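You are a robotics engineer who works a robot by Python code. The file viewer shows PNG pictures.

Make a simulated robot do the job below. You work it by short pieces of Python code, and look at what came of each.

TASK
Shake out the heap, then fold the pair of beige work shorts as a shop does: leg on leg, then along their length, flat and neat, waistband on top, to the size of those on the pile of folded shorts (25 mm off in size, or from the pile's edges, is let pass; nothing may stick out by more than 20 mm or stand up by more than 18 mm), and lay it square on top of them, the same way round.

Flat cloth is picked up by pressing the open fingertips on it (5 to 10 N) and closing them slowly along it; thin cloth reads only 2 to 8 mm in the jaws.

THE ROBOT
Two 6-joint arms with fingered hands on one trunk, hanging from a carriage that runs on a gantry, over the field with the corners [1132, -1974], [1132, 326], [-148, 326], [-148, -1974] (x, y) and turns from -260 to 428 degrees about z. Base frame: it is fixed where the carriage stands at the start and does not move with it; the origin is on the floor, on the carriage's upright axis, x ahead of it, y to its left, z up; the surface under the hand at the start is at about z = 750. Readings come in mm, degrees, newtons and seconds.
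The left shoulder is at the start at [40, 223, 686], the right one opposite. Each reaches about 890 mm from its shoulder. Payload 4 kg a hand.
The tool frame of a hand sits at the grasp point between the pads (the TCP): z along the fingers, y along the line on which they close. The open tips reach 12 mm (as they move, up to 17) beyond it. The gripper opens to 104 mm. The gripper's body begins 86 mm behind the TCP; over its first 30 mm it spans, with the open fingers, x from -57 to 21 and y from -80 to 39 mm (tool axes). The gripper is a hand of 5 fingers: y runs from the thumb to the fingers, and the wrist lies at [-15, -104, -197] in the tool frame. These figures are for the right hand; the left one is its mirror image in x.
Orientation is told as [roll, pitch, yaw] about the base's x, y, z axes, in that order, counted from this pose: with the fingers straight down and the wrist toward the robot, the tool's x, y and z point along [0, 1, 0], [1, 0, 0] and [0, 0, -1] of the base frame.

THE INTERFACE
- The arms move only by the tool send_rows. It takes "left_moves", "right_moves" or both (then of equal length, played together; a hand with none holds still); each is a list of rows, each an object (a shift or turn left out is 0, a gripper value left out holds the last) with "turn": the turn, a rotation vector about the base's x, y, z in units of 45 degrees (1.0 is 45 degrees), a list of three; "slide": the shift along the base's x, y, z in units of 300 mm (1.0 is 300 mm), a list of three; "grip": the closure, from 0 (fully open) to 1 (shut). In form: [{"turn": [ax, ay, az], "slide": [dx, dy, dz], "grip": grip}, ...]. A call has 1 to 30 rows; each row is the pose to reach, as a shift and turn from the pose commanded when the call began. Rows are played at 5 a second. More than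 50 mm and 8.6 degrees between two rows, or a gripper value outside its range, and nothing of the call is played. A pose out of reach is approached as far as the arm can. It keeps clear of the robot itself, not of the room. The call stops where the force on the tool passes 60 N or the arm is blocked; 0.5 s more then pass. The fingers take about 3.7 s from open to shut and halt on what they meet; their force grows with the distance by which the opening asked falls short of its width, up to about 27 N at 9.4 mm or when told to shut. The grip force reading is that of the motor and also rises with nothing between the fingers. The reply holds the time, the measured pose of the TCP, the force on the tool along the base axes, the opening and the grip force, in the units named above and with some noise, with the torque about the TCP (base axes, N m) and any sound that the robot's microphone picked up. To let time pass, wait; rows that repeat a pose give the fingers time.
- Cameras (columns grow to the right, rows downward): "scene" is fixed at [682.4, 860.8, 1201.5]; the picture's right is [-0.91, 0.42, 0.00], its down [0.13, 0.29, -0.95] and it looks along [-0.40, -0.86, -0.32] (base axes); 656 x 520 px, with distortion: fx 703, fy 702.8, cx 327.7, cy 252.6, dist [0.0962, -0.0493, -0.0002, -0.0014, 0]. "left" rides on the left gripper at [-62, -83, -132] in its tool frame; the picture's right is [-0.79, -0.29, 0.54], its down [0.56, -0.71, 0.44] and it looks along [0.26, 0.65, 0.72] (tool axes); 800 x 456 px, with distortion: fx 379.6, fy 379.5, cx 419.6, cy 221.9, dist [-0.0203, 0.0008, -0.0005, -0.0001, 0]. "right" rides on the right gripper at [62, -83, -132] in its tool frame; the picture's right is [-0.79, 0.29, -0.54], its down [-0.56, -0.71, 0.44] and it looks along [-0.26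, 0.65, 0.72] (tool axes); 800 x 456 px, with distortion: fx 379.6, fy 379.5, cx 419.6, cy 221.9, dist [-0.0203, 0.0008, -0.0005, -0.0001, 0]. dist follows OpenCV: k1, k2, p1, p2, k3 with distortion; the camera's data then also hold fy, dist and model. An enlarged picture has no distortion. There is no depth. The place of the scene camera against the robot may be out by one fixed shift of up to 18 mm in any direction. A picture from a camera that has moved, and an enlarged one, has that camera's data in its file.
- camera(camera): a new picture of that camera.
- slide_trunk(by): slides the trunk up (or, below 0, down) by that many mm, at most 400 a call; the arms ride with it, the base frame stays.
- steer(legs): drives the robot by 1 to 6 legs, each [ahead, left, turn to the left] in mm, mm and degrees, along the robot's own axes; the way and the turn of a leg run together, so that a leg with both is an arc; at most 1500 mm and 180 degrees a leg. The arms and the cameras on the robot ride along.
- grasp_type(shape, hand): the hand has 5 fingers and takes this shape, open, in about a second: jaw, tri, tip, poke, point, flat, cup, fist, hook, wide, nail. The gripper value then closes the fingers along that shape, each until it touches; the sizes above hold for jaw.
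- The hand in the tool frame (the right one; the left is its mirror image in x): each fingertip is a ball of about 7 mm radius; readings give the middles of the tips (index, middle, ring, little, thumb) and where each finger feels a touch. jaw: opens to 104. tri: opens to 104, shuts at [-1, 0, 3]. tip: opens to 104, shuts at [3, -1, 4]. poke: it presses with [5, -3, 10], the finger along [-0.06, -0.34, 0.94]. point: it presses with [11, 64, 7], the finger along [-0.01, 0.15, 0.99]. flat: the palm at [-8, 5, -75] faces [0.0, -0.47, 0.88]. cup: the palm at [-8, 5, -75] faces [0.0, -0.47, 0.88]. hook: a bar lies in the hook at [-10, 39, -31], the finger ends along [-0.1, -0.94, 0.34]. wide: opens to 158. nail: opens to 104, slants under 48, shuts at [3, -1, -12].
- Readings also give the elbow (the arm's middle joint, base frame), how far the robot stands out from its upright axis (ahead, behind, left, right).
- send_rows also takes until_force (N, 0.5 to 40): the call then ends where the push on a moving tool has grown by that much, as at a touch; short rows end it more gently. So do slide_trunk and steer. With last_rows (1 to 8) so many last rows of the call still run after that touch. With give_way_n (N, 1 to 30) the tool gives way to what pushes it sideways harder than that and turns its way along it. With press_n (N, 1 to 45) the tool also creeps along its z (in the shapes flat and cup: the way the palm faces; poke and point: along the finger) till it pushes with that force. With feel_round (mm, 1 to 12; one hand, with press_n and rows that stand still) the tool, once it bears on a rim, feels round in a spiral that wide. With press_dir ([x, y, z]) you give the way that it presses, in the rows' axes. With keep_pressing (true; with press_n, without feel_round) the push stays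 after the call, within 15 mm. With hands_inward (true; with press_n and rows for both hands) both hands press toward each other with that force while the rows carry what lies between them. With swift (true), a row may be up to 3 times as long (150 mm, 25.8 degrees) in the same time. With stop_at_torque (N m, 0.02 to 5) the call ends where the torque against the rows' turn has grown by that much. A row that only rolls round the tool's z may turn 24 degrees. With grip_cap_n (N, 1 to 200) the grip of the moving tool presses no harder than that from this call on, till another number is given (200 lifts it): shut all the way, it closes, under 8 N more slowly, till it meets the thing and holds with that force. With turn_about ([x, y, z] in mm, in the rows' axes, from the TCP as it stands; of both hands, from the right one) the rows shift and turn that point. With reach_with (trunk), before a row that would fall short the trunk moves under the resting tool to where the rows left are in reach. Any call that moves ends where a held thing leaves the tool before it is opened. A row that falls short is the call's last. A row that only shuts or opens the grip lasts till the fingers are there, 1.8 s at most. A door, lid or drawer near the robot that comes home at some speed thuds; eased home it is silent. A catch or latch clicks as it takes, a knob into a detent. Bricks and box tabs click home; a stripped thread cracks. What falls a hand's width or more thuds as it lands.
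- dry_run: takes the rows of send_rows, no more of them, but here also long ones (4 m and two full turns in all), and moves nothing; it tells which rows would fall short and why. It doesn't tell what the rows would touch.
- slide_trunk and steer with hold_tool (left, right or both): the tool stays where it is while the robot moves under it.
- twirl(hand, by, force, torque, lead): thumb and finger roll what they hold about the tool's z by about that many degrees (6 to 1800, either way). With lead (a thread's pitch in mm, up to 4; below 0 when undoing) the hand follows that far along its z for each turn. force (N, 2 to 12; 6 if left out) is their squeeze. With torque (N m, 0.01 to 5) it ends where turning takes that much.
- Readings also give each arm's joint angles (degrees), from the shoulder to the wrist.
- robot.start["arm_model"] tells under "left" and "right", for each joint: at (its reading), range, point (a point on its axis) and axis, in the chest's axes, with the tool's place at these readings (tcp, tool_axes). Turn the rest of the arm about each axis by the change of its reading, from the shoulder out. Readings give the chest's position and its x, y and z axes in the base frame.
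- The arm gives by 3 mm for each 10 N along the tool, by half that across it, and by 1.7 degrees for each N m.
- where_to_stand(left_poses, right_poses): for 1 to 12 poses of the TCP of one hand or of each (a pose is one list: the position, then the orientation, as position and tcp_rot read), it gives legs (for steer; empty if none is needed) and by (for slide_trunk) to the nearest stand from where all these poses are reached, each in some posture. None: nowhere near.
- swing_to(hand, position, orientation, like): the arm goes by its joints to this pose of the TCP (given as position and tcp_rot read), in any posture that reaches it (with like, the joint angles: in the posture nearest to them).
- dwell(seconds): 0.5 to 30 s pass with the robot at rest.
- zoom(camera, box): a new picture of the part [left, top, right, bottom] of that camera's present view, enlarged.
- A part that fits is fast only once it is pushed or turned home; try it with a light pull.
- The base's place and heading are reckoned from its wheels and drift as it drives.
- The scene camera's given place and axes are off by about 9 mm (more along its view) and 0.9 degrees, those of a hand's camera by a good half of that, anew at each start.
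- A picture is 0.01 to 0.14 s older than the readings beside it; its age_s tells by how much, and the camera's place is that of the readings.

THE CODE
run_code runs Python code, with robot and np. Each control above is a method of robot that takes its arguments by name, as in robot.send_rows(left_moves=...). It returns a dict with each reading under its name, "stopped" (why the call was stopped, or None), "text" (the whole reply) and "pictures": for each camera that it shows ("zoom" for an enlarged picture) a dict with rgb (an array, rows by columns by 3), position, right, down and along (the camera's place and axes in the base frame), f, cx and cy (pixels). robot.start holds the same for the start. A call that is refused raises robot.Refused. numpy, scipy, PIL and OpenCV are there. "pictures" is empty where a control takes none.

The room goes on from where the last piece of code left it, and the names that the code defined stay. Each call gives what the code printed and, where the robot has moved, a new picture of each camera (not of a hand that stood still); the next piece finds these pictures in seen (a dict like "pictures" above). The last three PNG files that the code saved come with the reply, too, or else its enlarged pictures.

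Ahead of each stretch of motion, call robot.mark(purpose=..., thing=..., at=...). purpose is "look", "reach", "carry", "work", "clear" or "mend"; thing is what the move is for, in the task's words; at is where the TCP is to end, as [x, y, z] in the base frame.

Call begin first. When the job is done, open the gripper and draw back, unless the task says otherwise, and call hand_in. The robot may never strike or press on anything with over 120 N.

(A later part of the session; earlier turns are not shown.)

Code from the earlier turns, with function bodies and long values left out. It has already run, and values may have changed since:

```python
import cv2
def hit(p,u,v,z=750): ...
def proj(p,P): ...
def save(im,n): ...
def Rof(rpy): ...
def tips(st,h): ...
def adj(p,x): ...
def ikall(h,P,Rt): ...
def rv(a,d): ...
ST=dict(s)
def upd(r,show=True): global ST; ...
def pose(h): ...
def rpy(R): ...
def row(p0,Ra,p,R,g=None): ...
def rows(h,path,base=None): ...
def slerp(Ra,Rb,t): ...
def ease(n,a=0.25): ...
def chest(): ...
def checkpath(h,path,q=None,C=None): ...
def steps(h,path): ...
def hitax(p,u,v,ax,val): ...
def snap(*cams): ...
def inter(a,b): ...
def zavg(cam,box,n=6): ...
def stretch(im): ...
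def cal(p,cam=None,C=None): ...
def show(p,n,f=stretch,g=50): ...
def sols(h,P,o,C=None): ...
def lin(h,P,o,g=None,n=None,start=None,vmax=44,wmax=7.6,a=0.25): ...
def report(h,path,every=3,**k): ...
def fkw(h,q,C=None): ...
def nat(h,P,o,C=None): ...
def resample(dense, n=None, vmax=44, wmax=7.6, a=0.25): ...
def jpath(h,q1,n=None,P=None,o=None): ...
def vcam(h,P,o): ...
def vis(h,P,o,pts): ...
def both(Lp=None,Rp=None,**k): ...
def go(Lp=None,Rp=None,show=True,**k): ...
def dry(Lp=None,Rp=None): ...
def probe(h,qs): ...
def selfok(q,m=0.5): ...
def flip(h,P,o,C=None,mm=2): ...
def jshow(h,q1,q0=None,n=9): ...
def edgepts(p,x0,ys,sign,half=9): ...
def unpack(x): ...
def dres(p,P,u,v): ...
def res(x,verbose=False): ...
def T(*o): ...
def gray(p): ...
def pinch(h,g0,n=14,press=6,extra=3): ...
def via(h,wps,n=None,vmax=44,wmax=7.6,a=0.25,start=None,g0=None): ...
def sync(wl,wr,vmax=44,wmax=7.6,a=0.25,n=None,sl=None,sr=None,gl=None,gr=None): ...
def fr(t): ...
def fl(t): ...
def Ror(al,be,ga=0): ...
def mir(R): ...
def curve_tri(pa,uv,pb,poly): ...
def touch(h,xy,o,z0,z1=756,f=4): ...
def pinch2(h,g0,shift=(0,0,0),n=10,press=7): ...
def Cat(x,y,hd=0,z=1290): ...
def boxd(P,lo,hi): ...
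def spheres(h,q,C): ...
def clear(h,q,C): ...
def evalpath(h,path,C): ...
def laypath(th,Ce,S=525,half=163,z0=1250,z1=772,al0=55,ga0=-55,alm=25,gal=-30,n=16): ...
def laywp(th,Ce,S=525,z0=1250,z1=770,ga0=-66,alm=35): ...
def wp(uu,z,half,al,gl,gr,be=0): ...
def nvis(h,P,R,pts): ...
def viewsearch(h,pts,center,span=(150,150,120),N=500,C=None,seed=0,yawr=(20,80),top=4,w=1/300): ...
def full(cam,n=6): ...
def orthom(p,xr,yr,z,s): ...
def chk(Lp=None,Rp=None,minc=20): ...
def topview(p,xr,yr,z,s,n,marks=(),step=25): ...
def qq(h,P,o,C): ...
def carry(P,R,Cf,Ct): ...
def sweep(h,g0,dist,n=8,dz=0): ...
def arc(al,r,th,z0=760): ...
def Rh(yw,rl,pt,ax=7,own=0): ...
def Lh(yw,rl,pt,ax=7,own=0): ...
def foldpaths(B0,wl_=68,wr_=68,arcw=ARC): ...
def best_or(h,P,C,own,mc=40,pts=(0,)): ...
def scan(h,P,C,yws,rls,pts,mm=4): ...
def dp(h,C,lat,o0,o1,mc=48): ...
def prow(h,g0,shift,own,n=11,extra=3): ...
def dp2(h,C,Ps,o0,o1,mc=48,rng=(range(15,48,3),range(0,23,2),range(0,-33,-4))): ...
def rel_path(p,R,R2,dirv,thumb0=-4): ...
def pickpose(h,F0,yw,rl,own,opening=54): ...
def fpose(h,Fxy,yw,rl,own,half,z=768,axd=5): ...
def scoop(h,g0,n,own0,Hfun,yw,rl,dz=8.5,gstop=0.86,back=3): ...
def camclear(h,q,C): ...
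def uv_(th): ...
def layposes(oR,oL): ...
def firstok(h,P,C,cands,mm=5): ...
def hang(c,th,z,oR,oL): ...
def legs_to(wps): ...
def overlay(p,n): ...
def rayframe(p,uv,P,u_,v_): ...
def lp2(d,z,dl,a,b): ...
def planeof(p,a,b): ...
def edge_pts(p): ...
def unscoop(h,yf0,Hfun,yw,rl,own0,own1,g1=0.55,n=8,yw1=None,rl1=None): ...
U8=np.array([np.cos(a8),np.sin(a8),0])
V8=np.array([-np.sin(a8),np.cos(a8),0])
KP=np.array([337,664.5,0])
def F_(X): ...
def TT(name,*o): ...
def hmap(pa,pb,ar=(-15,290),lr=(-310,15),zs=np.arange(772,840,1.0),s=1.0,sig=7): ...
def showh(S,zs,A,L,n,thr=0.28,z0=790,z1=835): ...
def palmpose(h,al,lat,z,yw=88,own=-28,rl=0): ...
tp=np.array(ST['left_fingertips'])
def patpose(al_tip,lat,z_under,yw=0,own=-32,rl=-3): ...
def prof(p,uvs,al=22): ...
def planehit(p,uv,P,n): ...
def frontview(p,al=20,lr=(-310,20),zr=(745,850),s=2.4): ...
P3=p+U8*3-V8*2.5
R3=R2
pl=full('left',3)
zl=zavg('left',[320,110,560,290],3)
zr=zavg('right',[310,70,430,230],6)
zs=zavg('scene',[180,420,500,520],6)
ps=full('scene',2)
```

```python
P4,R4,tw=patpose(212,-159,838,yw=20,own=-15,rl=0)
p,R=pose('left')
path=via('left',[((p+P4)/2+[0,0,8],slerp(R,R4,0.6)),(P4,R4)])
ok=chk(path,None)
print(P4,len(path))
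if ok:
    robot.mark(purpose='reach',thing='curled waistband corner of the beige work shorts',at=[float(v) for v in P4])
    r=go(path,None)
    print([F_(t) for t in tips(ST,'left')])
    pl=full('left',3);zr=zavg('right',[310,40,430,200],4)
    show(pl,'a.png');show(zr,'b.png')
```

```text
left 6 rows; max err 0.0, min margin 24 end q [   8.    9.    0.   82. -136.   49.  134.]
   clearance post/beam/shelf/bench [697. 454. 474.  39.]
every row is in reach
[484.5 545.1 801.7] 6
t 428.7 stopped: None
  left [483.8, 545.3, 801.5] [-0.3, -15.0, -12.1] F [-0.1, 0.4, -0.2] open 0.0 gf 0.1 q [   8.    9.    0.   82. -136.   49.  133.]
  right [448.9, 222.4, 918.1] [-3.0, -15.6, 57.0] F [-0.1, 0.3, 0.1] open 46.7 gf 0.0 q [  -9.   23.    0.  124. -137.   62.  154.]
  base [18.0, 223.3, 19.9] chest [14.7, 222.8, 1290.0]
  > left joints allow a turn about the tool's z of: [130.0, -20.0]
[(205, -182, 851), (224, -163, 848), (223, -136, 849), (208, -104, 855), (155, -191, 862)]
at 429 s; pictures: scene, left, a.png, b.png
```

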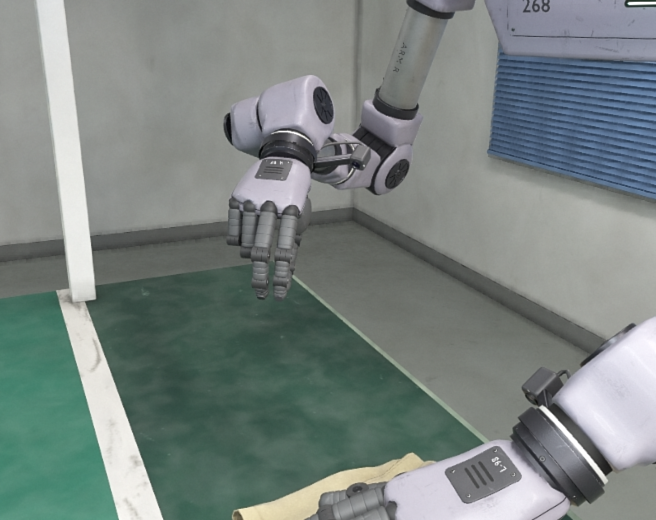

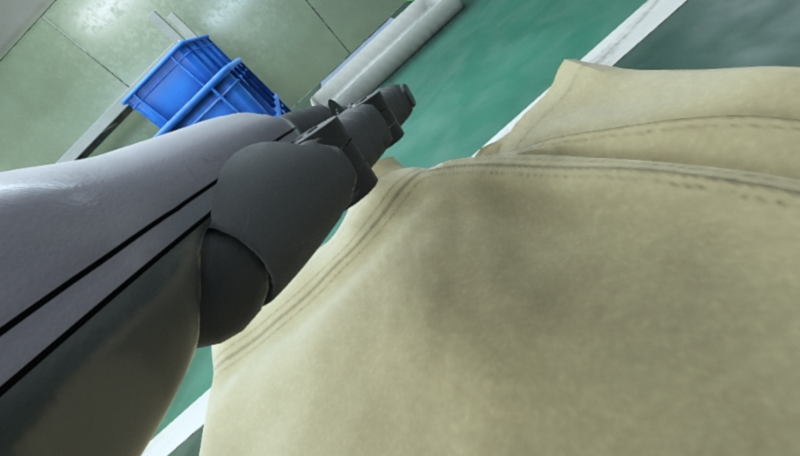

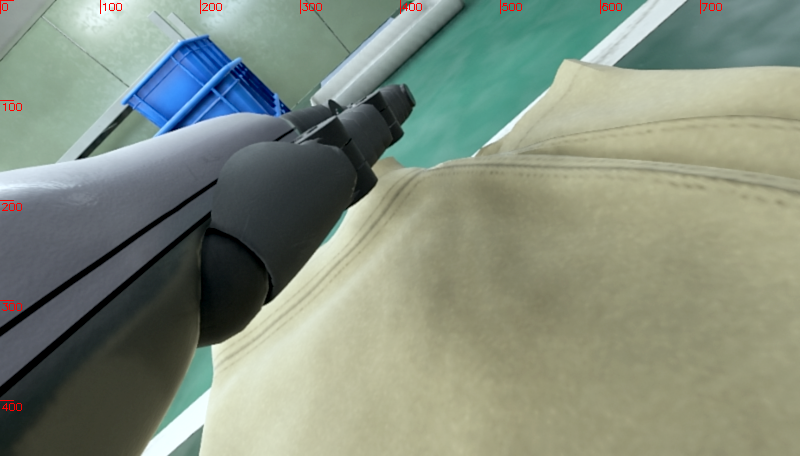

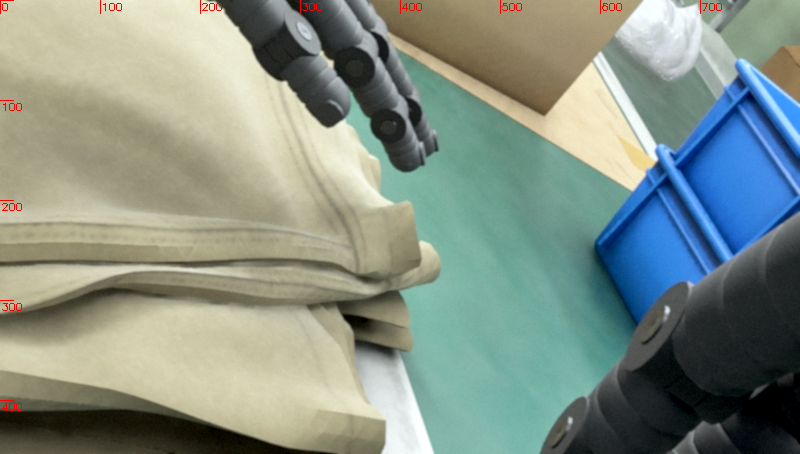

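```python
zl=zavg('left',[340,110,520,230],5); zr=zavg('right',[340,100,400,170],6)
show(zl,'a.png');show(zr,'b.png')
```

```text
at 429 s; pictures: a.png, b.png
```

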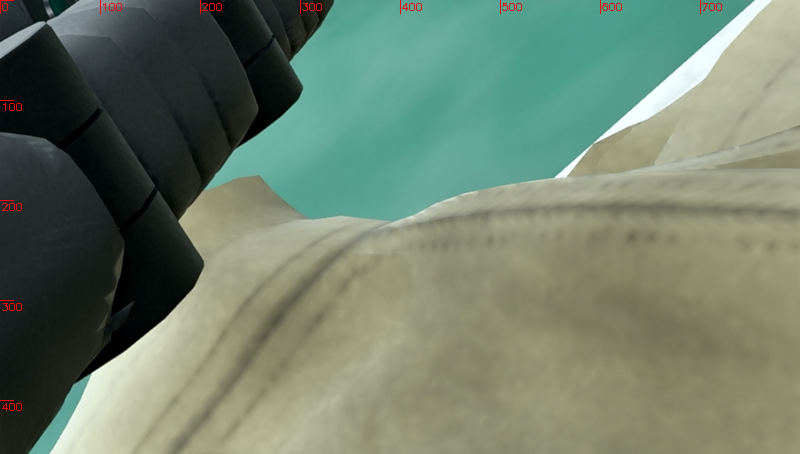

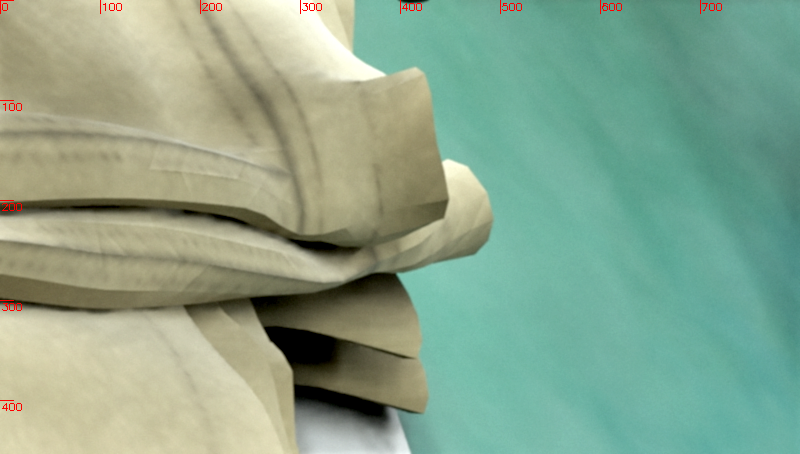

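```python
TT('tip',(zl,259,177),(zr,418,69))
TT('tip2',(zl,259,177),(zr,446,203))
TT('seam cross',(zl,368,232),(zr,290,172))
TT('ridge',(zl,340,217),(zr,310,120))
for nm,uv in (('tip',(418,69)),('tip2',(446,203)),('inner',(470,165)),('inner2',(490,225))):
    print(nm,[F_(hit(cal(zr),*uv,z=z)) for z in (795,805,815,825)])
print([F_(hit(cal(zl),259,177,z=z)) for z in (795,805,815,825)])
```

```text
tip [579.0, 512.0, 827.0] pile frame (218, -185, 827) [6.5, 6.5]
tip2 [604.0, 512.0, 810.0] pile frame (243, -188, 810) [0.6, 0.6]
seam cross [567.0, 504.0, 807.0] pile frame (205, -191, 807) [0.9, 0.9]
ridge [564.0, 506.0, 815.0] pile frame (203, -189, 815) [2.7, 2.7]
tip [(282, -117, 795), (266, -135, 805), (250, -152, 815), (234, -170, 825)]
tip2 [(268, -164, 795), (252, -179, 805), (237, -195, 815), (221, -210, 825)]
inner [(283, -147, 795), (267, -163, 805), (251, -179, 815), (234, -195, 825)]
inner2 [(279, -166, 795), (263, -182, 805), (247, -197, 815), (231, -212, 825)]
[(279, -193, 795), (255, -190, 805), (230, -187, 815), (206, -184, 825)]
at 429 s; pictures: none, as the robot has not moved
```

```python
p,R=pose('left'); m=tips(ST,'left')[1]; off=p-m
def M(al,lat,z): return KP+U8*al+V8*lat+[0,0,z]+off
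wps=[(M(230,-168,836),R4),(M(237,-169,816),R4),(M(241,-169,798),R4)]
path=via('left',wps,vmax=5.5,a=0.1)
print(len(path))
robot.mark(purpose='work',thing='curled waistband corner of the beige work shorts (press flat)',at=[float(v) for v in wps[-1][0]])
r=go(path,None,until_force=5)
print([F_(t) for t in tips(ST,'left')])
zr=zavg('right',[320,80,420,180],4);show(zr,'b.png')
```

```text
11
t 431.4 stopped: None
  left [502.3, 541.0, 751.8] [-0.1, -15.2, -12.1] F [-0.4, 0.2, 0.6] open 0.0 gf 0.1 q [  11.    6.    0.   68. -131.   41.  122.]
  right [449.2, 222.3, 918.2] [-3.0, -15.6, 57.0] F [0.1, 0.2, 0.3] open 46.7 gf 0.0 q [  -9.   23.    0.  124. -137.   62.  154.]
  base [18.0, 223.3, 19.9] chest [14.8, 222.8, 1290.0]
  > left joints allow a turn about the tool's z of: [100.0, -20.0]
[(222, -189, 801), (242, -170, 799), (240, -142, 800), (226, -111, 806), (172, -198, 813)]
at 431 s; pictures: scene, left, b.png
```

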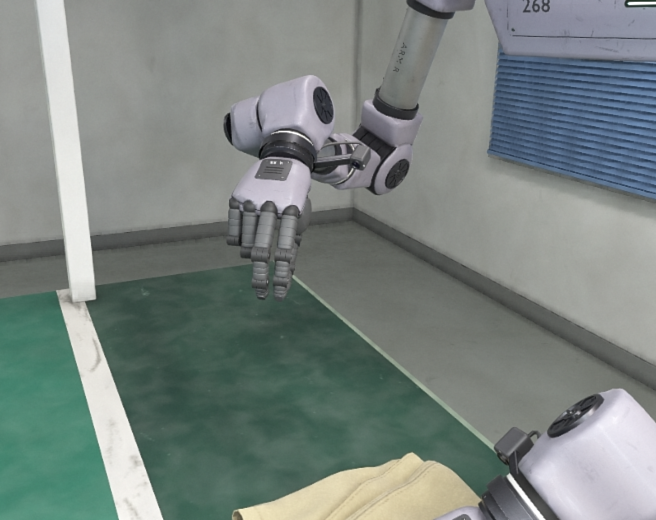

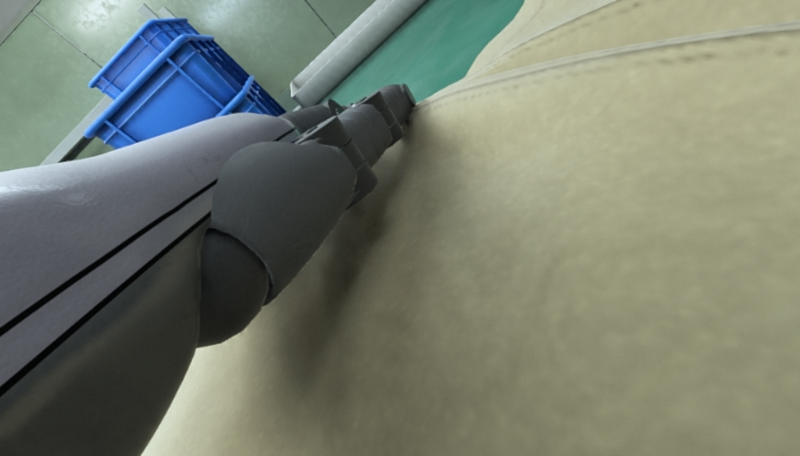

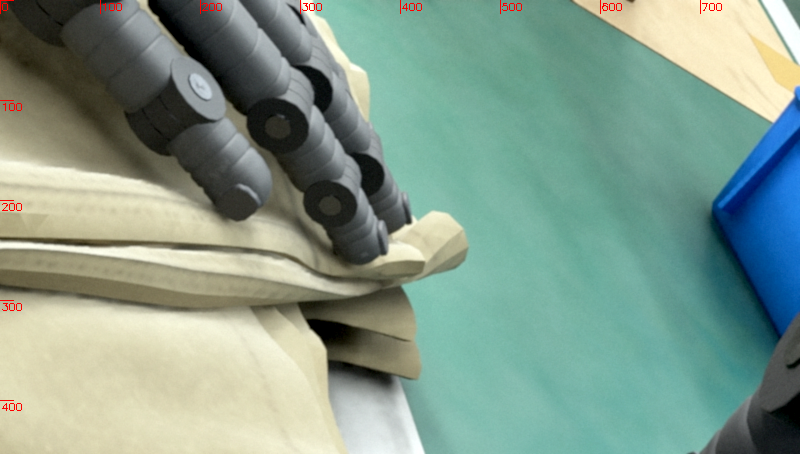

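```python
print('inner',[F_(hit(cal(zr),440,212,z=z)) for z in (795,805,815,825)])
r=upd(robot.send_rows(left_moves=[{}]*7,press_n=7,press_dir=[0,0,-1]))
print([F_(t) for t in tips(ST,'left')])
zr1=zavg('right',[320,80,420,180],4);show(zr1,'a.png')
p,R=pose('left')
tgt=p+[0,0,50]-U8*6
robot.mark(purpose='clear',thing='waistband corner of the beige work shorts',at=[float(v) for v in tgt])
r=go(via('left',[(p+[0,0,22],R4),(tgt,R4)],vmax=18),None)
zr=zavg('right',[320,80,420,180],5);show(zr,'b.png'); zl=zavg('left',[340,110,520,230],4);show(zl,'c.png')
```

```text
inner [(277, -152, 795), (261, -167, 805), (245, -183, 815), (229, -199, 825)]
t 433.3 stopped: None
  left [503.4, 541.1, 745.1] [0.2, -16.1, -12.3] F [-1.4, -0.4, 5.7] open 96.0 gf 0.0 q [  11.    6.    0.   66. -128.   39.  119.]
  right [449.3, 222.5, 918.2] [-3.0, -15.6, 57.0] F [0.0, 0.2, 0.2] open 46.7 gf 0.1 q [  -9.   23.    0.  124. -137.   62.  154.]
  base [18.0, 223.3, 19.9] chest [14.9, 222.9, 1290.0]
  > left joints allow a turn about the tool's z of: [90.0, -30.0]
[(223, -189, 796), (243, -170, 795), (242, -143, 795), (226, -111, 800), (172, -198, 806)]
t 434.6 stopped: None
  left [495.8, 540.6, 791.6] [0.0, -14.1, -11.5] F [-0.1, 0.2, -0.2] open 0.0 gf 0.2 q [  10.    7.    0.   78. -138.   48.  134.]
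  right [449.3, 222.3, 918.2] [-3.0, -15.6, 57.0] F [0.2, 0.2, 0.2] open 46.7 gf 0.0 q [  -9.   23.    0.  124. -137.   62.  154.]
  base [18.0, 223.3, 19.9] chest [14.8, 222.9, 1290.0]
  > left joints allow a turn about the tool's z of: [130.0, -20.0]
at 435 s; pictures: scene, left, a.png, b.png, c.png
```

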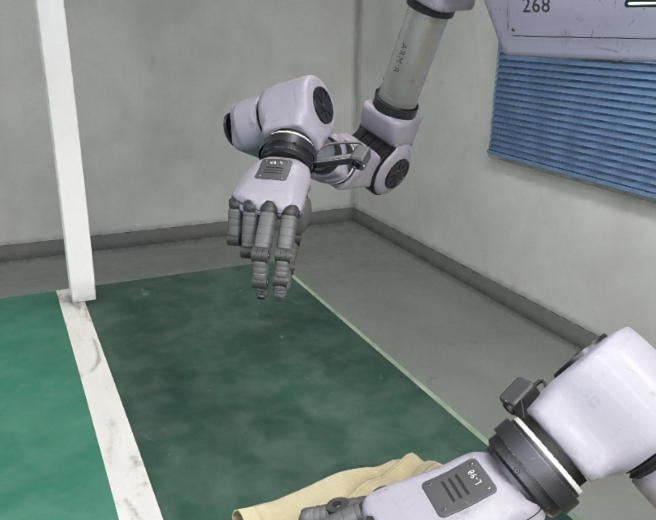

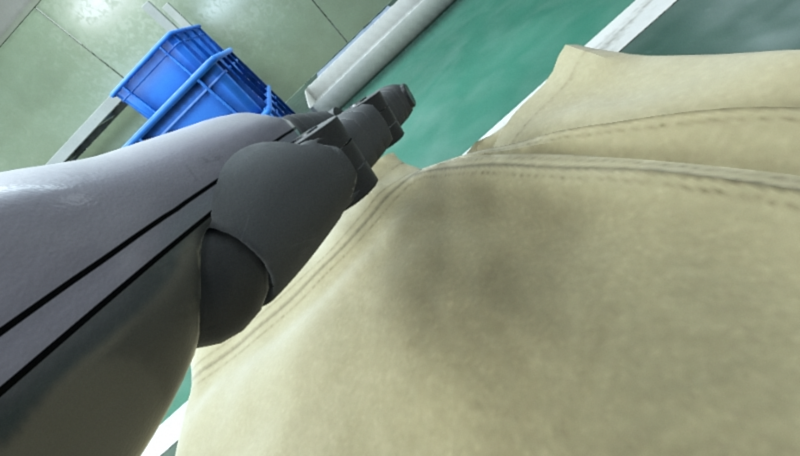

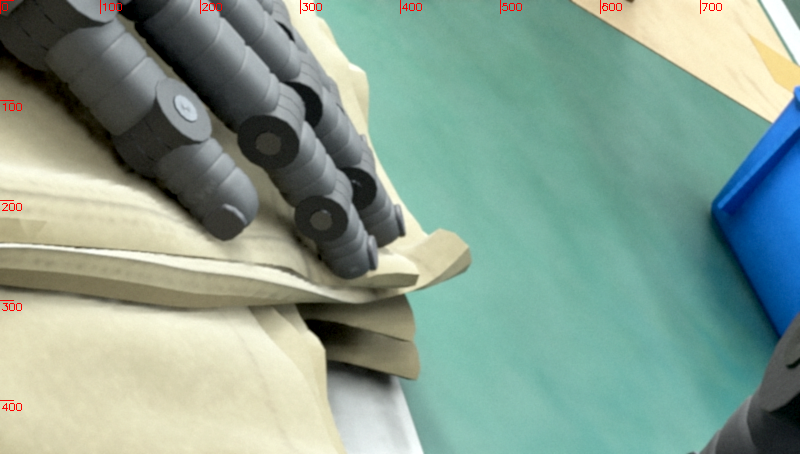

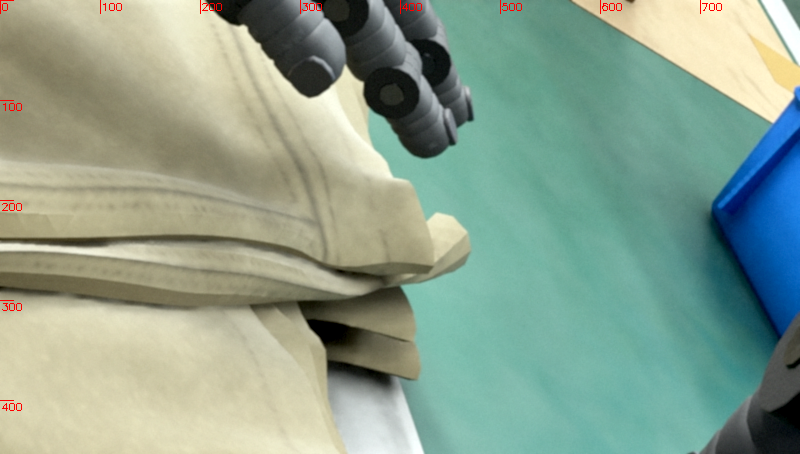

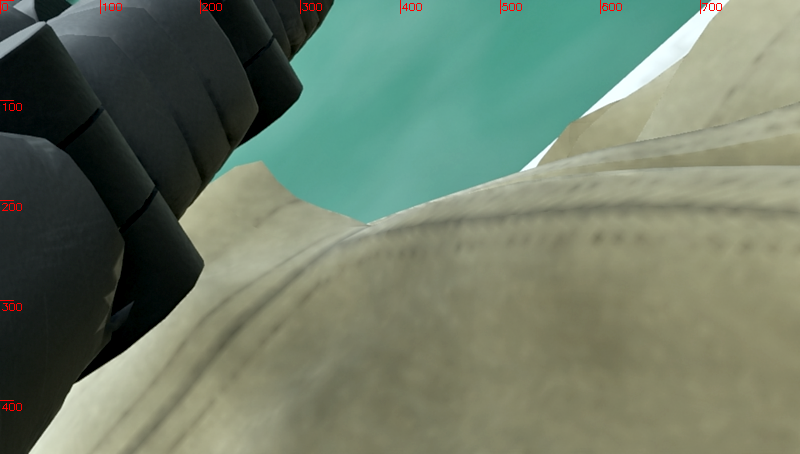

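```python
TT('tip2',(zl,262,161),(zr,432,258))
TT('tip2b',(zl,262,161),(zr,425,225))
TT('tip',(zl,262,161),(zr,408,182))
TT('tip',(zl,240,165),(zr,408,182))
for nm,uv in (('tip',(408,181)),('tip2',(432,258)),('inner',(445,214))):
    print(nm,[F_(hit(cal(zr),*uv,z=z)) for z in (795,805,815,825)])
zr=zavg('right',[340,100,400,170],6);show(zr,'a.png')
```

```text
tip2 [605.0, 506.0, 806.0] pile frame (243, -194, 806) [1.2, 1.2]
tip2b [596.0, 506.0, 812.0] pile frame (234, -193, 812) [3.4, 3.4]
tip [582.0, 506.0, 820.0] pile frame (221, -191, 820) [5.3, 5.3]
tip [585.0, 509.0, 819.0] pile frame (224, -189, 819) [4.2, 4.2]
tip [(269, -141, 795), (254, -158, 805), (238, -174, 815), (222, -190, 825)]
tip2 [(262, -176, 795), (247, -191, 805), (232, -206, 815), (216, -221, 825)]
inner [(280, -152, 795), (264, -168, 805), (247, -183, 815), (231, -199, 825)]
at 435 s; pictures: a.png
```

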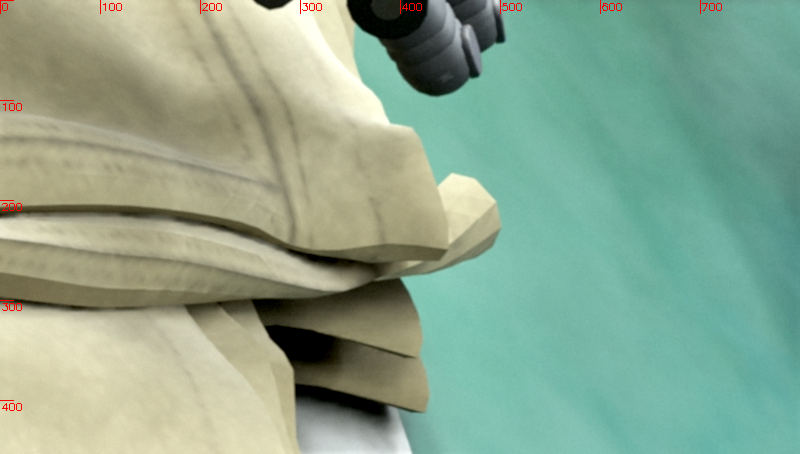

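```python
pts=np.array([KP+U8*a+V8*l+[0,0,z] for a,l,z in [(0,0,780),(130,0,780),(262,0,780),(262,-90,790),(262,-185,790),(190,-286,800),(30,-290,790),(0,-140,790)]])
C=chest()
for P,o in (((427,763,912),[0,-20,-44]),((420,740,900),[0,-20,-44]),((400,720,900),[0,-20,-40]),((440,760,880),[0,-20,-50])):
    q=flip('left',np.array(P,float),np.array(o),C,mm=5)
    print(P,o,None if q is None else (q.round(),np.round(clear('left',q,C)),round(camclear('left',q,C))),vis('left',np.array(P,float),Rof(o),pts), F_(vcam('left',np.array(P,float),Rof(o))['position']))
```

```text
(427, 763, 912) [0, -20, -44] (array([ 33.,  35.,   0.,  45., -94.,  85.,  86.]), array([859., 382., 389., 193.]), 250) [(777, 304, 'ok'), (548, 299, 'ok'), (428, 296, 'ok'), (455, 223, 'ok'), (483, 166, 'ok'), (552, 92, 'ok'), (710, 37, 'ok'), (760, 123, 'ok')] (-21, 144, 1008)
(420, 740, 900) [0, -20, -44] (array([ 27.,  34.,   0.,  52., -93.,  82.,  89.]), array([859., 396., 403., 181.]), 269) [(749, 328, 'ok'), (521, 315, 'ok'), (405, 308, 'ok'), (435, 232, 'ok'), (466, 172, 'ok'), (535, 97, 'ok'), (694, 42, 'ok'), (739, 134, 'ok')] (-31, 122, 996)
(400, 720, 900) [0, -20, -40] (array([ 18.,  36.,   0.,  65., -89.,  76.,  96.]), array([859., 412., 414., 181.]), 291) [(700, 365, 'ok'), (494, 329, 'ok'), (391, 310, 'ok'), (425, 236, 'ok'), (461, 176, 'ok'), (534, 101, 'ok'), (694, 53, 'ok'), (721, 159, 'ok')] (-58, 97, 996)
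(440, 760, 880) [0, -20, -50] (array([  42.,   31.,    0.,   27., -100.,   88.,   73.]), array([859., 394., 410., 163.]), 262) [(775, 255, 'ok'), (530, 282, 'ok'), (402, 296, 'ok'), (428, 219, 'ok'), (454, 161, 'ok'), (518, 85, 'ok'), (669, 20, 'ok'), (729, 87, 'ok')] (-2, 152, 976)
at 435 s; pictures: none, as the robot has not moved
```

```python
p,R=pose('left'); Pe=np.array([425,745,902.]); Re=Rof([0,-20,-44])
path=via('left',[(np.array([470,610,850.]),slerp(R,Re,0.35)),(Pe,Re)])
if chk(path,None):
    robot.mark(purpose='clear',thing='beige work shorts on the pile',at=[float(v) for v in Pe])
    r=go(path,None)
    pl=full('left',5);pr=full('right',5)
    show(pl,'a.png');show(pr,'b.png')
```

```text
left 7 rows; max err 0.0, min margin 30 end q [ 29.  34.   0.  50. -93.  83.  88.]
   clearance post/beam/shelf/bench [767. 391. 399.  88.]
every row is in reach
t 436.6 stopped: None
  left [425.1, 744.5, 902.5] [0.0, -19.9, -44.2] F [-0.2, 0.5, -0.5] open 0.0 gf 0.1 q [ 29.  34.   0.  50. -94.  83.  88.]
  right [449.0, 222.3, 918.1] [-3.0, -15.6, 57.0] F [0.1, 0.1, 0.3] open 46.7 gf 0.2 q [  -9.   23.    0.  124. -137.   62.  154.]
  base [18.0, 223.2, 19.9] chest [14.7, 222.8, 1290.0]
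  > left joints allow a turn about the tool's z of: [50.0, -60.0]
at 437 s; pictures: scene, left, a.png, b.png
```

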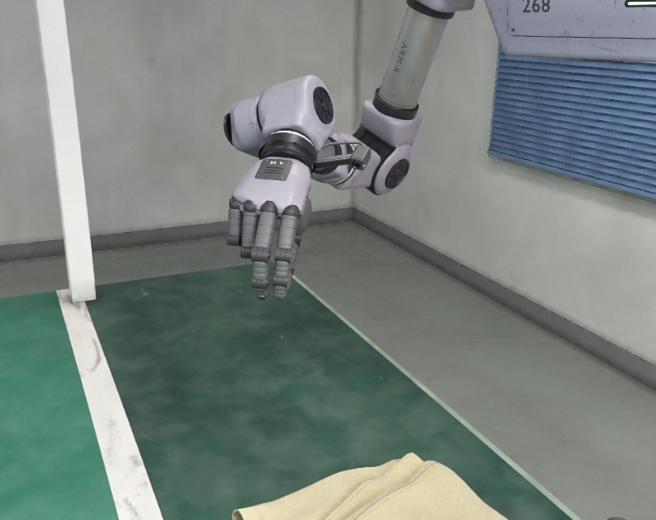

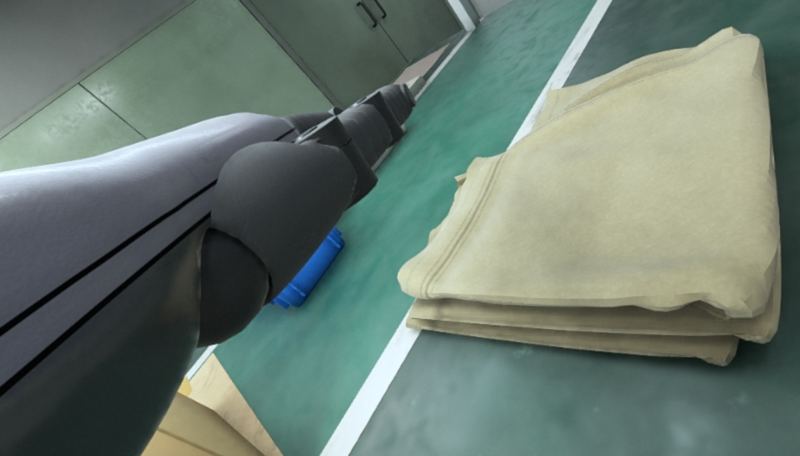

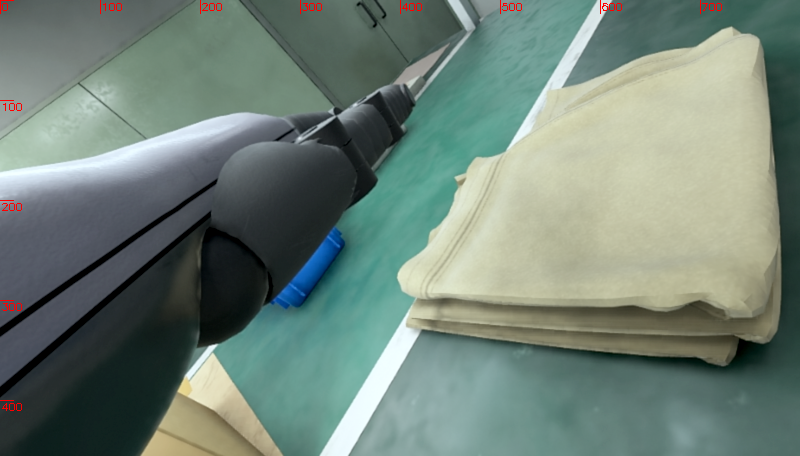

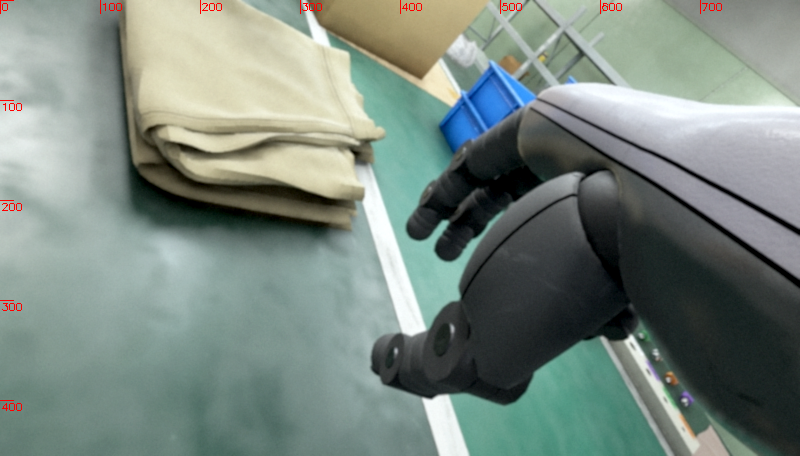

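```python
zl1=zavg('left',[600,240,800,380],5); zl2=zavg('left',[380,130,600,350],5); zl3=zavg('left',[520,10,800,170],5)
show(zl1,'a.png');show(zl2,'b.png');show(zl3,'c.png')
```

```text
at 437 s; pictures: a.png, b.png, c.png
```

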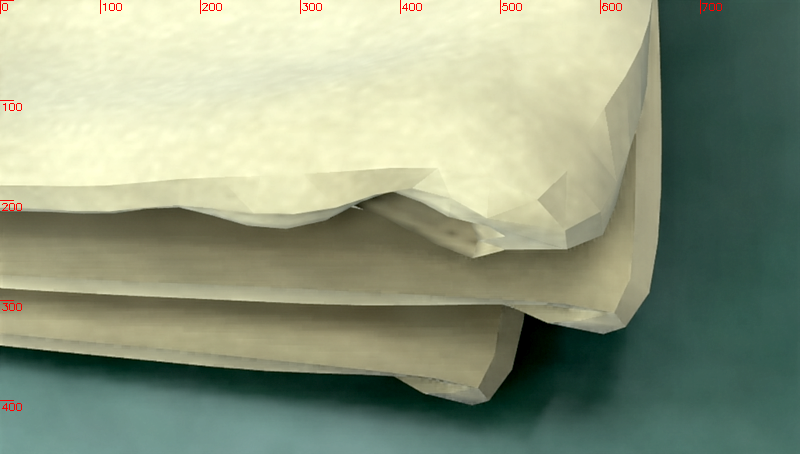

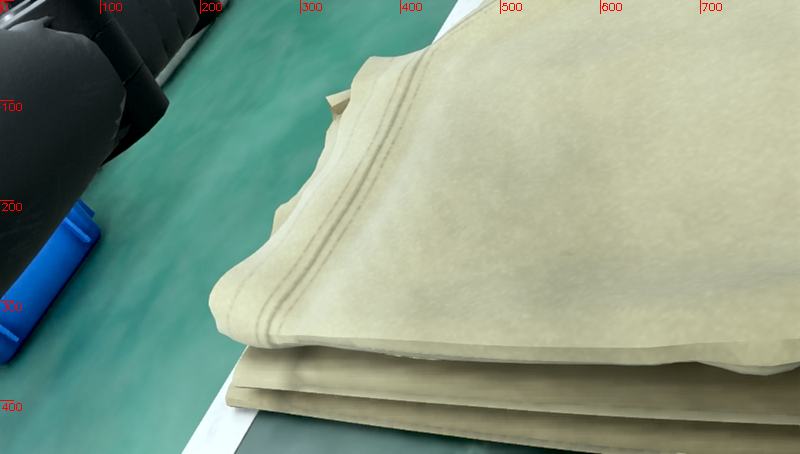

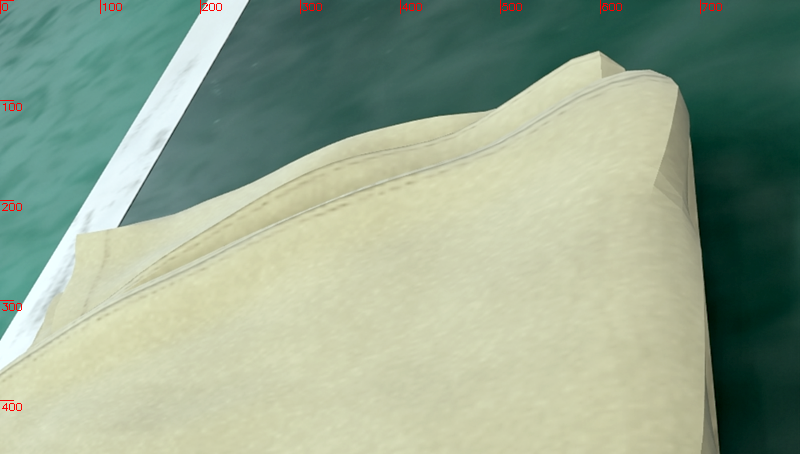

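```python
zr1=zavg('right',[110,0,400,235],6); zr2=zavg('right',[110,90,260,220],6); zs=zavg('scene',[210,380,520,520],4)
show(zr1,'a.png');show(zr2,'b.png');show(zs,'c.png')
```

```text
at 437 s; pictures: a.png, b.png, c.png
```

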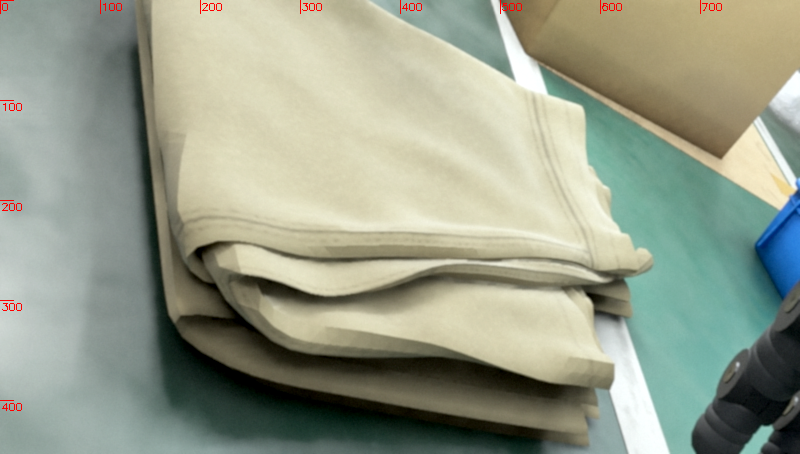

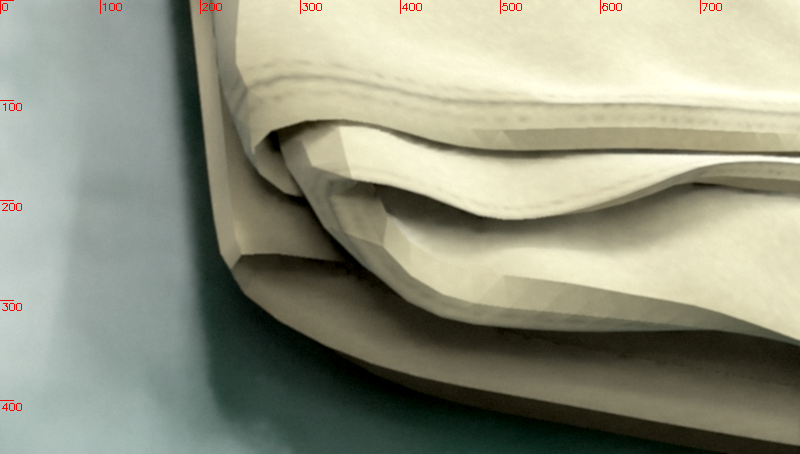

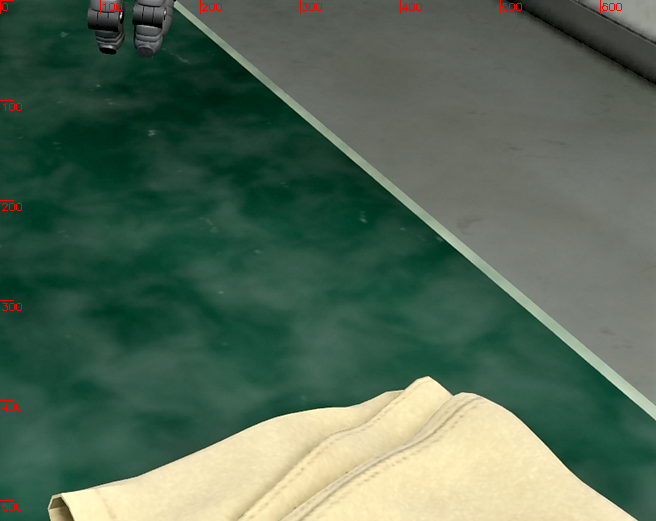

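```python
TT('right end peak',(zl3,599,52),(zr2,352,180))
TT('outer loop right end',(zl3,650,70),(zr2,320,121))
TT('band side tent',(zl2,372,57),(zr1,622,235))
TT('band centre corner',(zl2,218,300),(zr1,584,106))
TT('band seam centre',(zl2,268,325),(zr1,535,93))
TT('hem corner',(zl3,77,235),(zr1,611,365))
TT('inner band corner',(zl2,327,96),(zr1,645,250))
TT('seam cross',(zl2,428,50),(zr1,588,252))
def H(p,u,v,z): return F_(hit(cal(p),u,v,z=z))
print('pile top near-left',H(zl1,620,328,772),H(zl1,648,290,772),H(zl1,660,150,772))
print('pile top left edge',H(zl1,0,290,776),H(zl1,400,303,776),H(zl2,235,387,774))
print('pile bottom near-left',H(zl1,485,400,757),H(zl2,227,405,760))
for z in (785,795,805): print('mine near-left',z,H(zl1,565,248,z),H(zl1,603,236,z),H(zl1,640,100,z),'left edge',H(zl1,0,210,z),H(zl1,270,228,z),H(zl2,400,357,z),H(zl2,250,345,z))
print('pile near-right',H(zr2,235,268,772),'side',H(zr2,400,375,772),H(zr2,700,412,772),'hem',H(zr1,598,415,772))
for z in (782,790,800): print('mine right',z,H(zr2,440,318,z),H(zr2,540,330,z),H(zr2,700,330,z),H(zr1,540,380,z),H(zr1,612,388,z))
```

```text
right end peak [384.0, 396.0, 802.0] pile frame (9, -272, 802) [0.7, 0.7]
outer loop right end [374.0, 412.0, 801.0] pile frame (1, -255, 801) [4.3, 4.3]
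band side tent [591.0, 522.0, 814.0] pile frame (232, -176, 814) [1.1, 1.1]
band centre corner [600.0, 680.0, 812.0] pile frame (263, -21, 812) [4.8, 4.8]
band seam centre [565.0, 683.0, 802.0] pile frame (228, -13, 802) [2.2, 2.2]
hem corner [556.0, 406.0, 804.0] pile frame (181, -286, 804) [0.6, 0.6]
inner band corner [625.0, 537.0, 803.0] pile frame (267, -166, 803) [0.6, 0.6]
seam cross [569.0, 508.0, 801.0] pile frame (208, -187, 801) [1.2, 1.2]
pile top near-left (2, -2, 772) (-2, -9, 772) (-4, -34, 772)
pile top left edge (96, 4, 776) (28, -1, 776) (262, 5, 774)
pile bottom near-left (21, 5, 757) (279, 8, 760)
mine near-left 785 (6, -8, 785) (2, -10, 785) (-4, -35, 785) left edge (95, -10, 785) (46, -9, 785) (165, -9, 785) (252, -12, 785)
mine near-left 795 (5, -2, 795) (1, -4, 795) (-4, -28, 795) left edge (89, -4, 795) (42, -3, 795) (156, -3, 795) (239, -6, 795)
mine near-left 805 (4, 4, 805) (0, 2, 805) (-5, -20, 805) left edge (84, 2, 805) (39, 3, 805) (147, 3, 805) (226, 1, 805)
pile near-right (-3, -272, 772) side (24, -296, 772) (92, -298, 772) hem (192, -295, 772)
mine right 782 (30, -288, 782) (51, -287, 782) (92, -279, 782) (150, -284, 782) (201, -282, 782)
mine right 790 (27, -295, 790) (47, -294, 790) (86, -287, 790) (142, -291, 790) (191, -289, 790)
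mine right 800 (22, -304, 800) (42, -303, 800) (79, -296, 800) (133, -301, 800) (180, -299, 800)
at 437 s; pictures: none, as the robot has not moved
```

```python
from scipy.ndimage import gaussian_filter
def tiles(cam,boxes,n): return [zavg(cam,b,n) for b in boxes]
TL=tiles('left',[[x,y,x+160,y+92] for x in (390,520,640) for y in (20,90,160,230)],5)
TR=tiles('right',[[x,y,x+110,y+63] for x in (125,205,285) for y in (0,45,90)],8)
A,Lt=np.meshgrid(np.arange(0,270,0.5),np.arange(0,-290,-0.5),indexing='ij')
def orth(Ts,z):
    P=KP[None]+U8[None]*A.reshape(-1,1)+V8[None]*Lt.reshape(-1,1); P[:,2]=z
    acc=np.zeros(A.shape,np.float32);w=np.zeros(A.shape,np.float32)
    for t in Ts:
        uv=proj(cal(t),P).astype(np.float32).reshape(*A.shape,2)
        if 'hp' not in t:
            g=np.log(t['rgb'].astype(np.float32).mean(2)+5); t['hp']=(cv2.GaussianBlur(g,(0,0),1.5)-cv2.GaussianBlur(g,(0,0),14))
        ok=((uv[...,0]>8)&(uv[...,0]<t['rgb'].shape[1]-8)&(uv[...,1]>8)&(uv[...,1]<t['rgb'].shape[0]-8)).astype(np.float32)
        acc+=ok*cv2.remap(t['hp'],uv[...,0],uv[...,1],cv2.INTER_LINEAR);w+=ok
    return acc/np.maximum(w,1),w>0
a,_=orth(TL,803);b,_=orth(TR,803)
save(np.clip(np.hstack([a,b])[::-1]*6000+128,0,255).astype(np.uint8)[...,None].repeat(3,2),'a.png')
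```

```text
at 437 s; pictures: a.png
```

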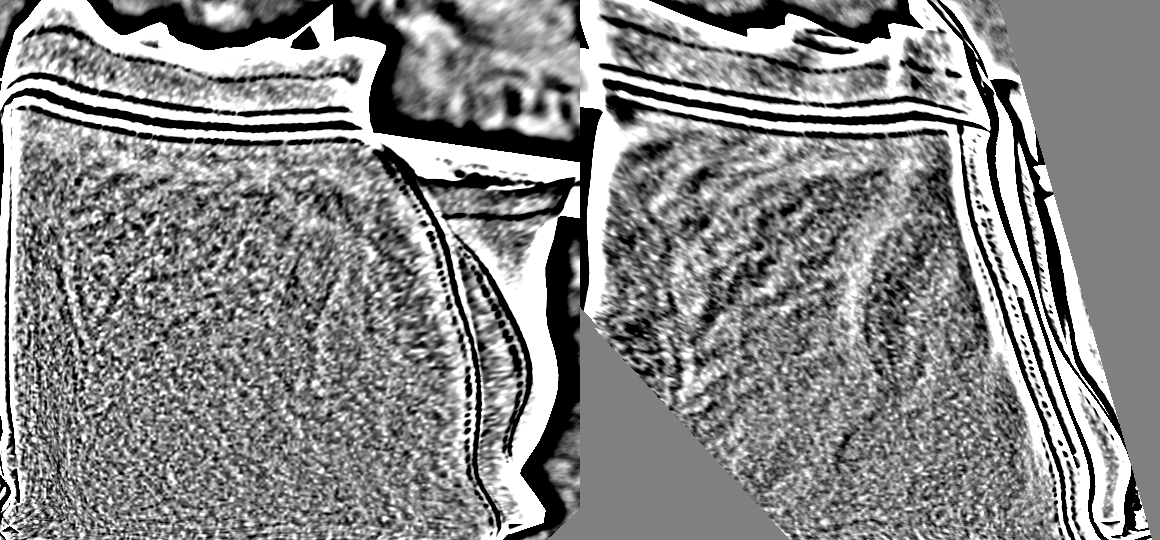

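```python
def prep(x):
    x=np.clip(x,-0.02,0.02); x=cv2.GaussianBlur(x,(0,0),1.6)-cv2.GaussianBlur(x,(0,0),6); return x/np.sqrt(cv2.GaussianBlur(x*x,(0,0),8)+1e-7)
zs_=np.arange(790,826,0.5); sh=range(-6,7,1)
cost=np.zeros((len(zs_),len(sh),27,29),np.float32)
for i,z in enumerate(zs_):
    a,ma=orth(TL,z);b,mb=orth(TR,z);a=prep(a)*ma;b=prep(b)*mb
    for j,s in enumerate(sh):
        c=cv2.GaussianBlur(a*np.roll(b,s,0),(0,0),16); cost[i,j]=c[10::20,10::20]
print(cost.max(0).mean((1,2)).round(3))
j=cost.max(0).mean((1,2)).argmax()
cc=cost[:,max(j-1,0):j+2].max(1); Z=zs_[cc.argmax(0)]; Q=cc.max(0)
print('     ',' '.join('%3d'%(l) for l in np.arange(5,290,10)))
for r_ in range(26,-1,-1): print('%4d '%(r_*10+5),' '.join(('%3d'%Z[r_,k] if Q[r_,k]>0.3 else '  .') for k in range(29)))
```

```text
[0.2 0.2 0.3 0.2 0.2 0.2 0.2 0.2 0.2 0.2 0.2 0.2 0.2]
        5  15  25  35  45  55  65  75  85  95 105 115 125 135 145 155 165 175 185 195 205 215 225 235 245 255 265 275 285
 265    .   . 810 809   . 801 797 797 814 810 811 811   . 795   .   .   .   .   .   .   .   .   .   .   .   .   .   .   .
 255    .   . 806 806   . 799 797 796 796   . 817   .   . 796   .   .   .   .   .   .   .   .   .   .   .   .   .   .   .
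 245    .   . 806 806   .   . 797 797 797 796   .   .   .   .   .   .   .   .   .   .   .   .   .   .   .   .   .   .   .
 235    . 796 799 799 796 793 793 792 790 790 817 817 816 805   .   .   .   .   .   . 812   .   .   .   .   .   .   .   .
 225    . 800 800 799 797 794 794 793 794 791 793 817 816 805 806   . 811   .   .   .   .   .   .   .   .   .   .   .   .
 215  800 800 800 797 796 795 795 795 795 796 796   . 805 805 806 808 811   . 796 796   .   .   .   .   .   .   .   .   .
 205  800   . 796 811 811 812 813 814 796 796   .   . 809 807 807 807 807   .   .   .   .   .   .   .   .   .   .   .   .
 195  801   .   . 796 811 814 815 814 817 820 802   . 812 810 811 810 808   .   .   .   .   .   .   .   .   .   .   .   .
 185  801   .   . 802 802 802 795 795 817 821   .   . 815 814 814 810   .   .   .   .   .   .   .   . 823   .   .   .   .
 175  802   .   . 802 802 802 802 802 802 801 801   . 818 823 814   .   .   .   .   .   .   .   .   .   .   .   .   .   .
 165  802   .   . 801 801 802 802 802 802 801 800 800 800 799   .   .   .   .   .   .   .   .   .   .   .   .   .   .   .
 155  804   .   . 801 800 813 813 801 802 818 800 800 800 799   .   .   .   .   .   .   .   .   .   .   .   .   .   .   .
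 145  803   .   .   .   . 800 800 801   .   . 800 800 800 800   .   .   .   .   .   . 808   .   .   .   .   .   .   .   .
 135  803   .   .   .   . 800 800 800   . 799 799 799 800   .   .   .   . 798 798   . 808 808 802 804   .   .   .   .   .
 125  803   .   . 801   . 800 800   . 799 799 799 799   .   .   .   . 798 798 798   .   .   . 802 802   .   .   .   .   .
 115    .   .   . 801   .   . 800 800 800 799 799 799   .   .   .   . 798 798 798 798   . 809 804 802   .   .   .   .   .
 105    .   .   .   .   .   .   .   . 799 799 798 798   .   .   .   . 798 798 798 798   . 809 804 802 814   .   .   .   .
  95    .   .   .   .   .   . 799 799 799 799 798 798   .   .   .   . 798 798 799   .   .   .   .   . 808 808   .   .   .
  85    .   .   .   .   . 799 799 799 799 799 798 798 798 798 799 798 798 799 799 799   .   .   . 812 812 808   .   .   .
  75    .   .   .   . 800 799 799 799 799 799 799 798 798 798 799 799 799 799 799 799   .   .   .   .   .   .   .   .   .
  65    .   .   .   . 800 799 799 799 799 799   .   . 799 799 799 799 798 799 799 799 799   .   .   .   .   .   .   .   .
  55    .   .   .   .   . 800 799 799   . 800 800   .   . 799 799 799 798 798 798 798 798   .   .   .   .   .   .   .   .
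  45    .   .   .   .   .   . 800   .   . 800 801 801   .   . 799 799 798 798 798 798 798 798   .   .   .   .   .   .   .
  35    .   .   .   .   .   .   .   .   .   .   . 801   .   .   .   .   .   .   .   .   .   .   .   .   .   .   .   .   .
  25    .   .   .   .   .   .   .   .   .   .   .   .   .   .   .   .   .   .   .   .   .   .   .   .   .   .   .   .   .
  15    .   .   .   .   .   .   .   .   .   . 803   .   .   .   .   .   .   .   .   .   .   .   .   .   .   .   .   .   .
   5    .   .   .   .   .   .   .   .   .   . 800   . 807   . 793   .   .   .   .   .   .   .   . 805   .   .   .   .   .
at 437 s; pictures: none, as the robot has not moved
```

```python
def tippose(i,al,lat,z,R):
    return KP+U8*al+V8*lat+[0,0,z]-R@tp[i]
R5=patpose(250,-30,797,yw=20,own=-15,rl=0)[1]
print(tp, np.array(ST['left_fingertips']))
Ph=tippose(2,256,-23,830,R5); Pd=tippose(2,258,-23,797,R5)
print(Ph,Pd,[F_(Pd+R5@t) for t in tp])
p,R=pose('left')
path=via('left',[((p+Ph)/2+[8,0,5],slerp(R,R5,0.65)),(Ph,R5)])
chk(path+[(Pd,R5)],None)
za=zavg('left',[385,235,465,320],5); zb=zavg('right',[315,30,375,90],8); show(za,'a.png');show(zb,'b.png')
```

```text
[[-15.3  93.2 -20.8]
 [ 10.3 102.2 -16.6]
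 [ 33.8  92.5 -19.1]
 [ 57.5  66.3 -28.7]
 [-44.1  54.6 -45. ]] [[-15.   96.  -23.4]
 [  9.8 106.4 -19.5]
 [ 35.3  97.1 -23.7]
 [ 59.5  74.7 -35.8]
 [-41.   57.1 -47.4]]
[504.1 661.8 787.6] [506.1 662.1 754.6] [(241, -69, 799), (259, -49, 797), (258, -23, 797), (240, 9, 799), (191, -81, 812)]
left 7 rows; max err 0.0, min margin 36 end q [  21.   16.    0.   50. -113.   42.  107.]
   clearance post/beam/shelf/bench [859. 393. 403.  38.]
every row is in reach
at 437 s; pictures: scene, a.png, b.png
```

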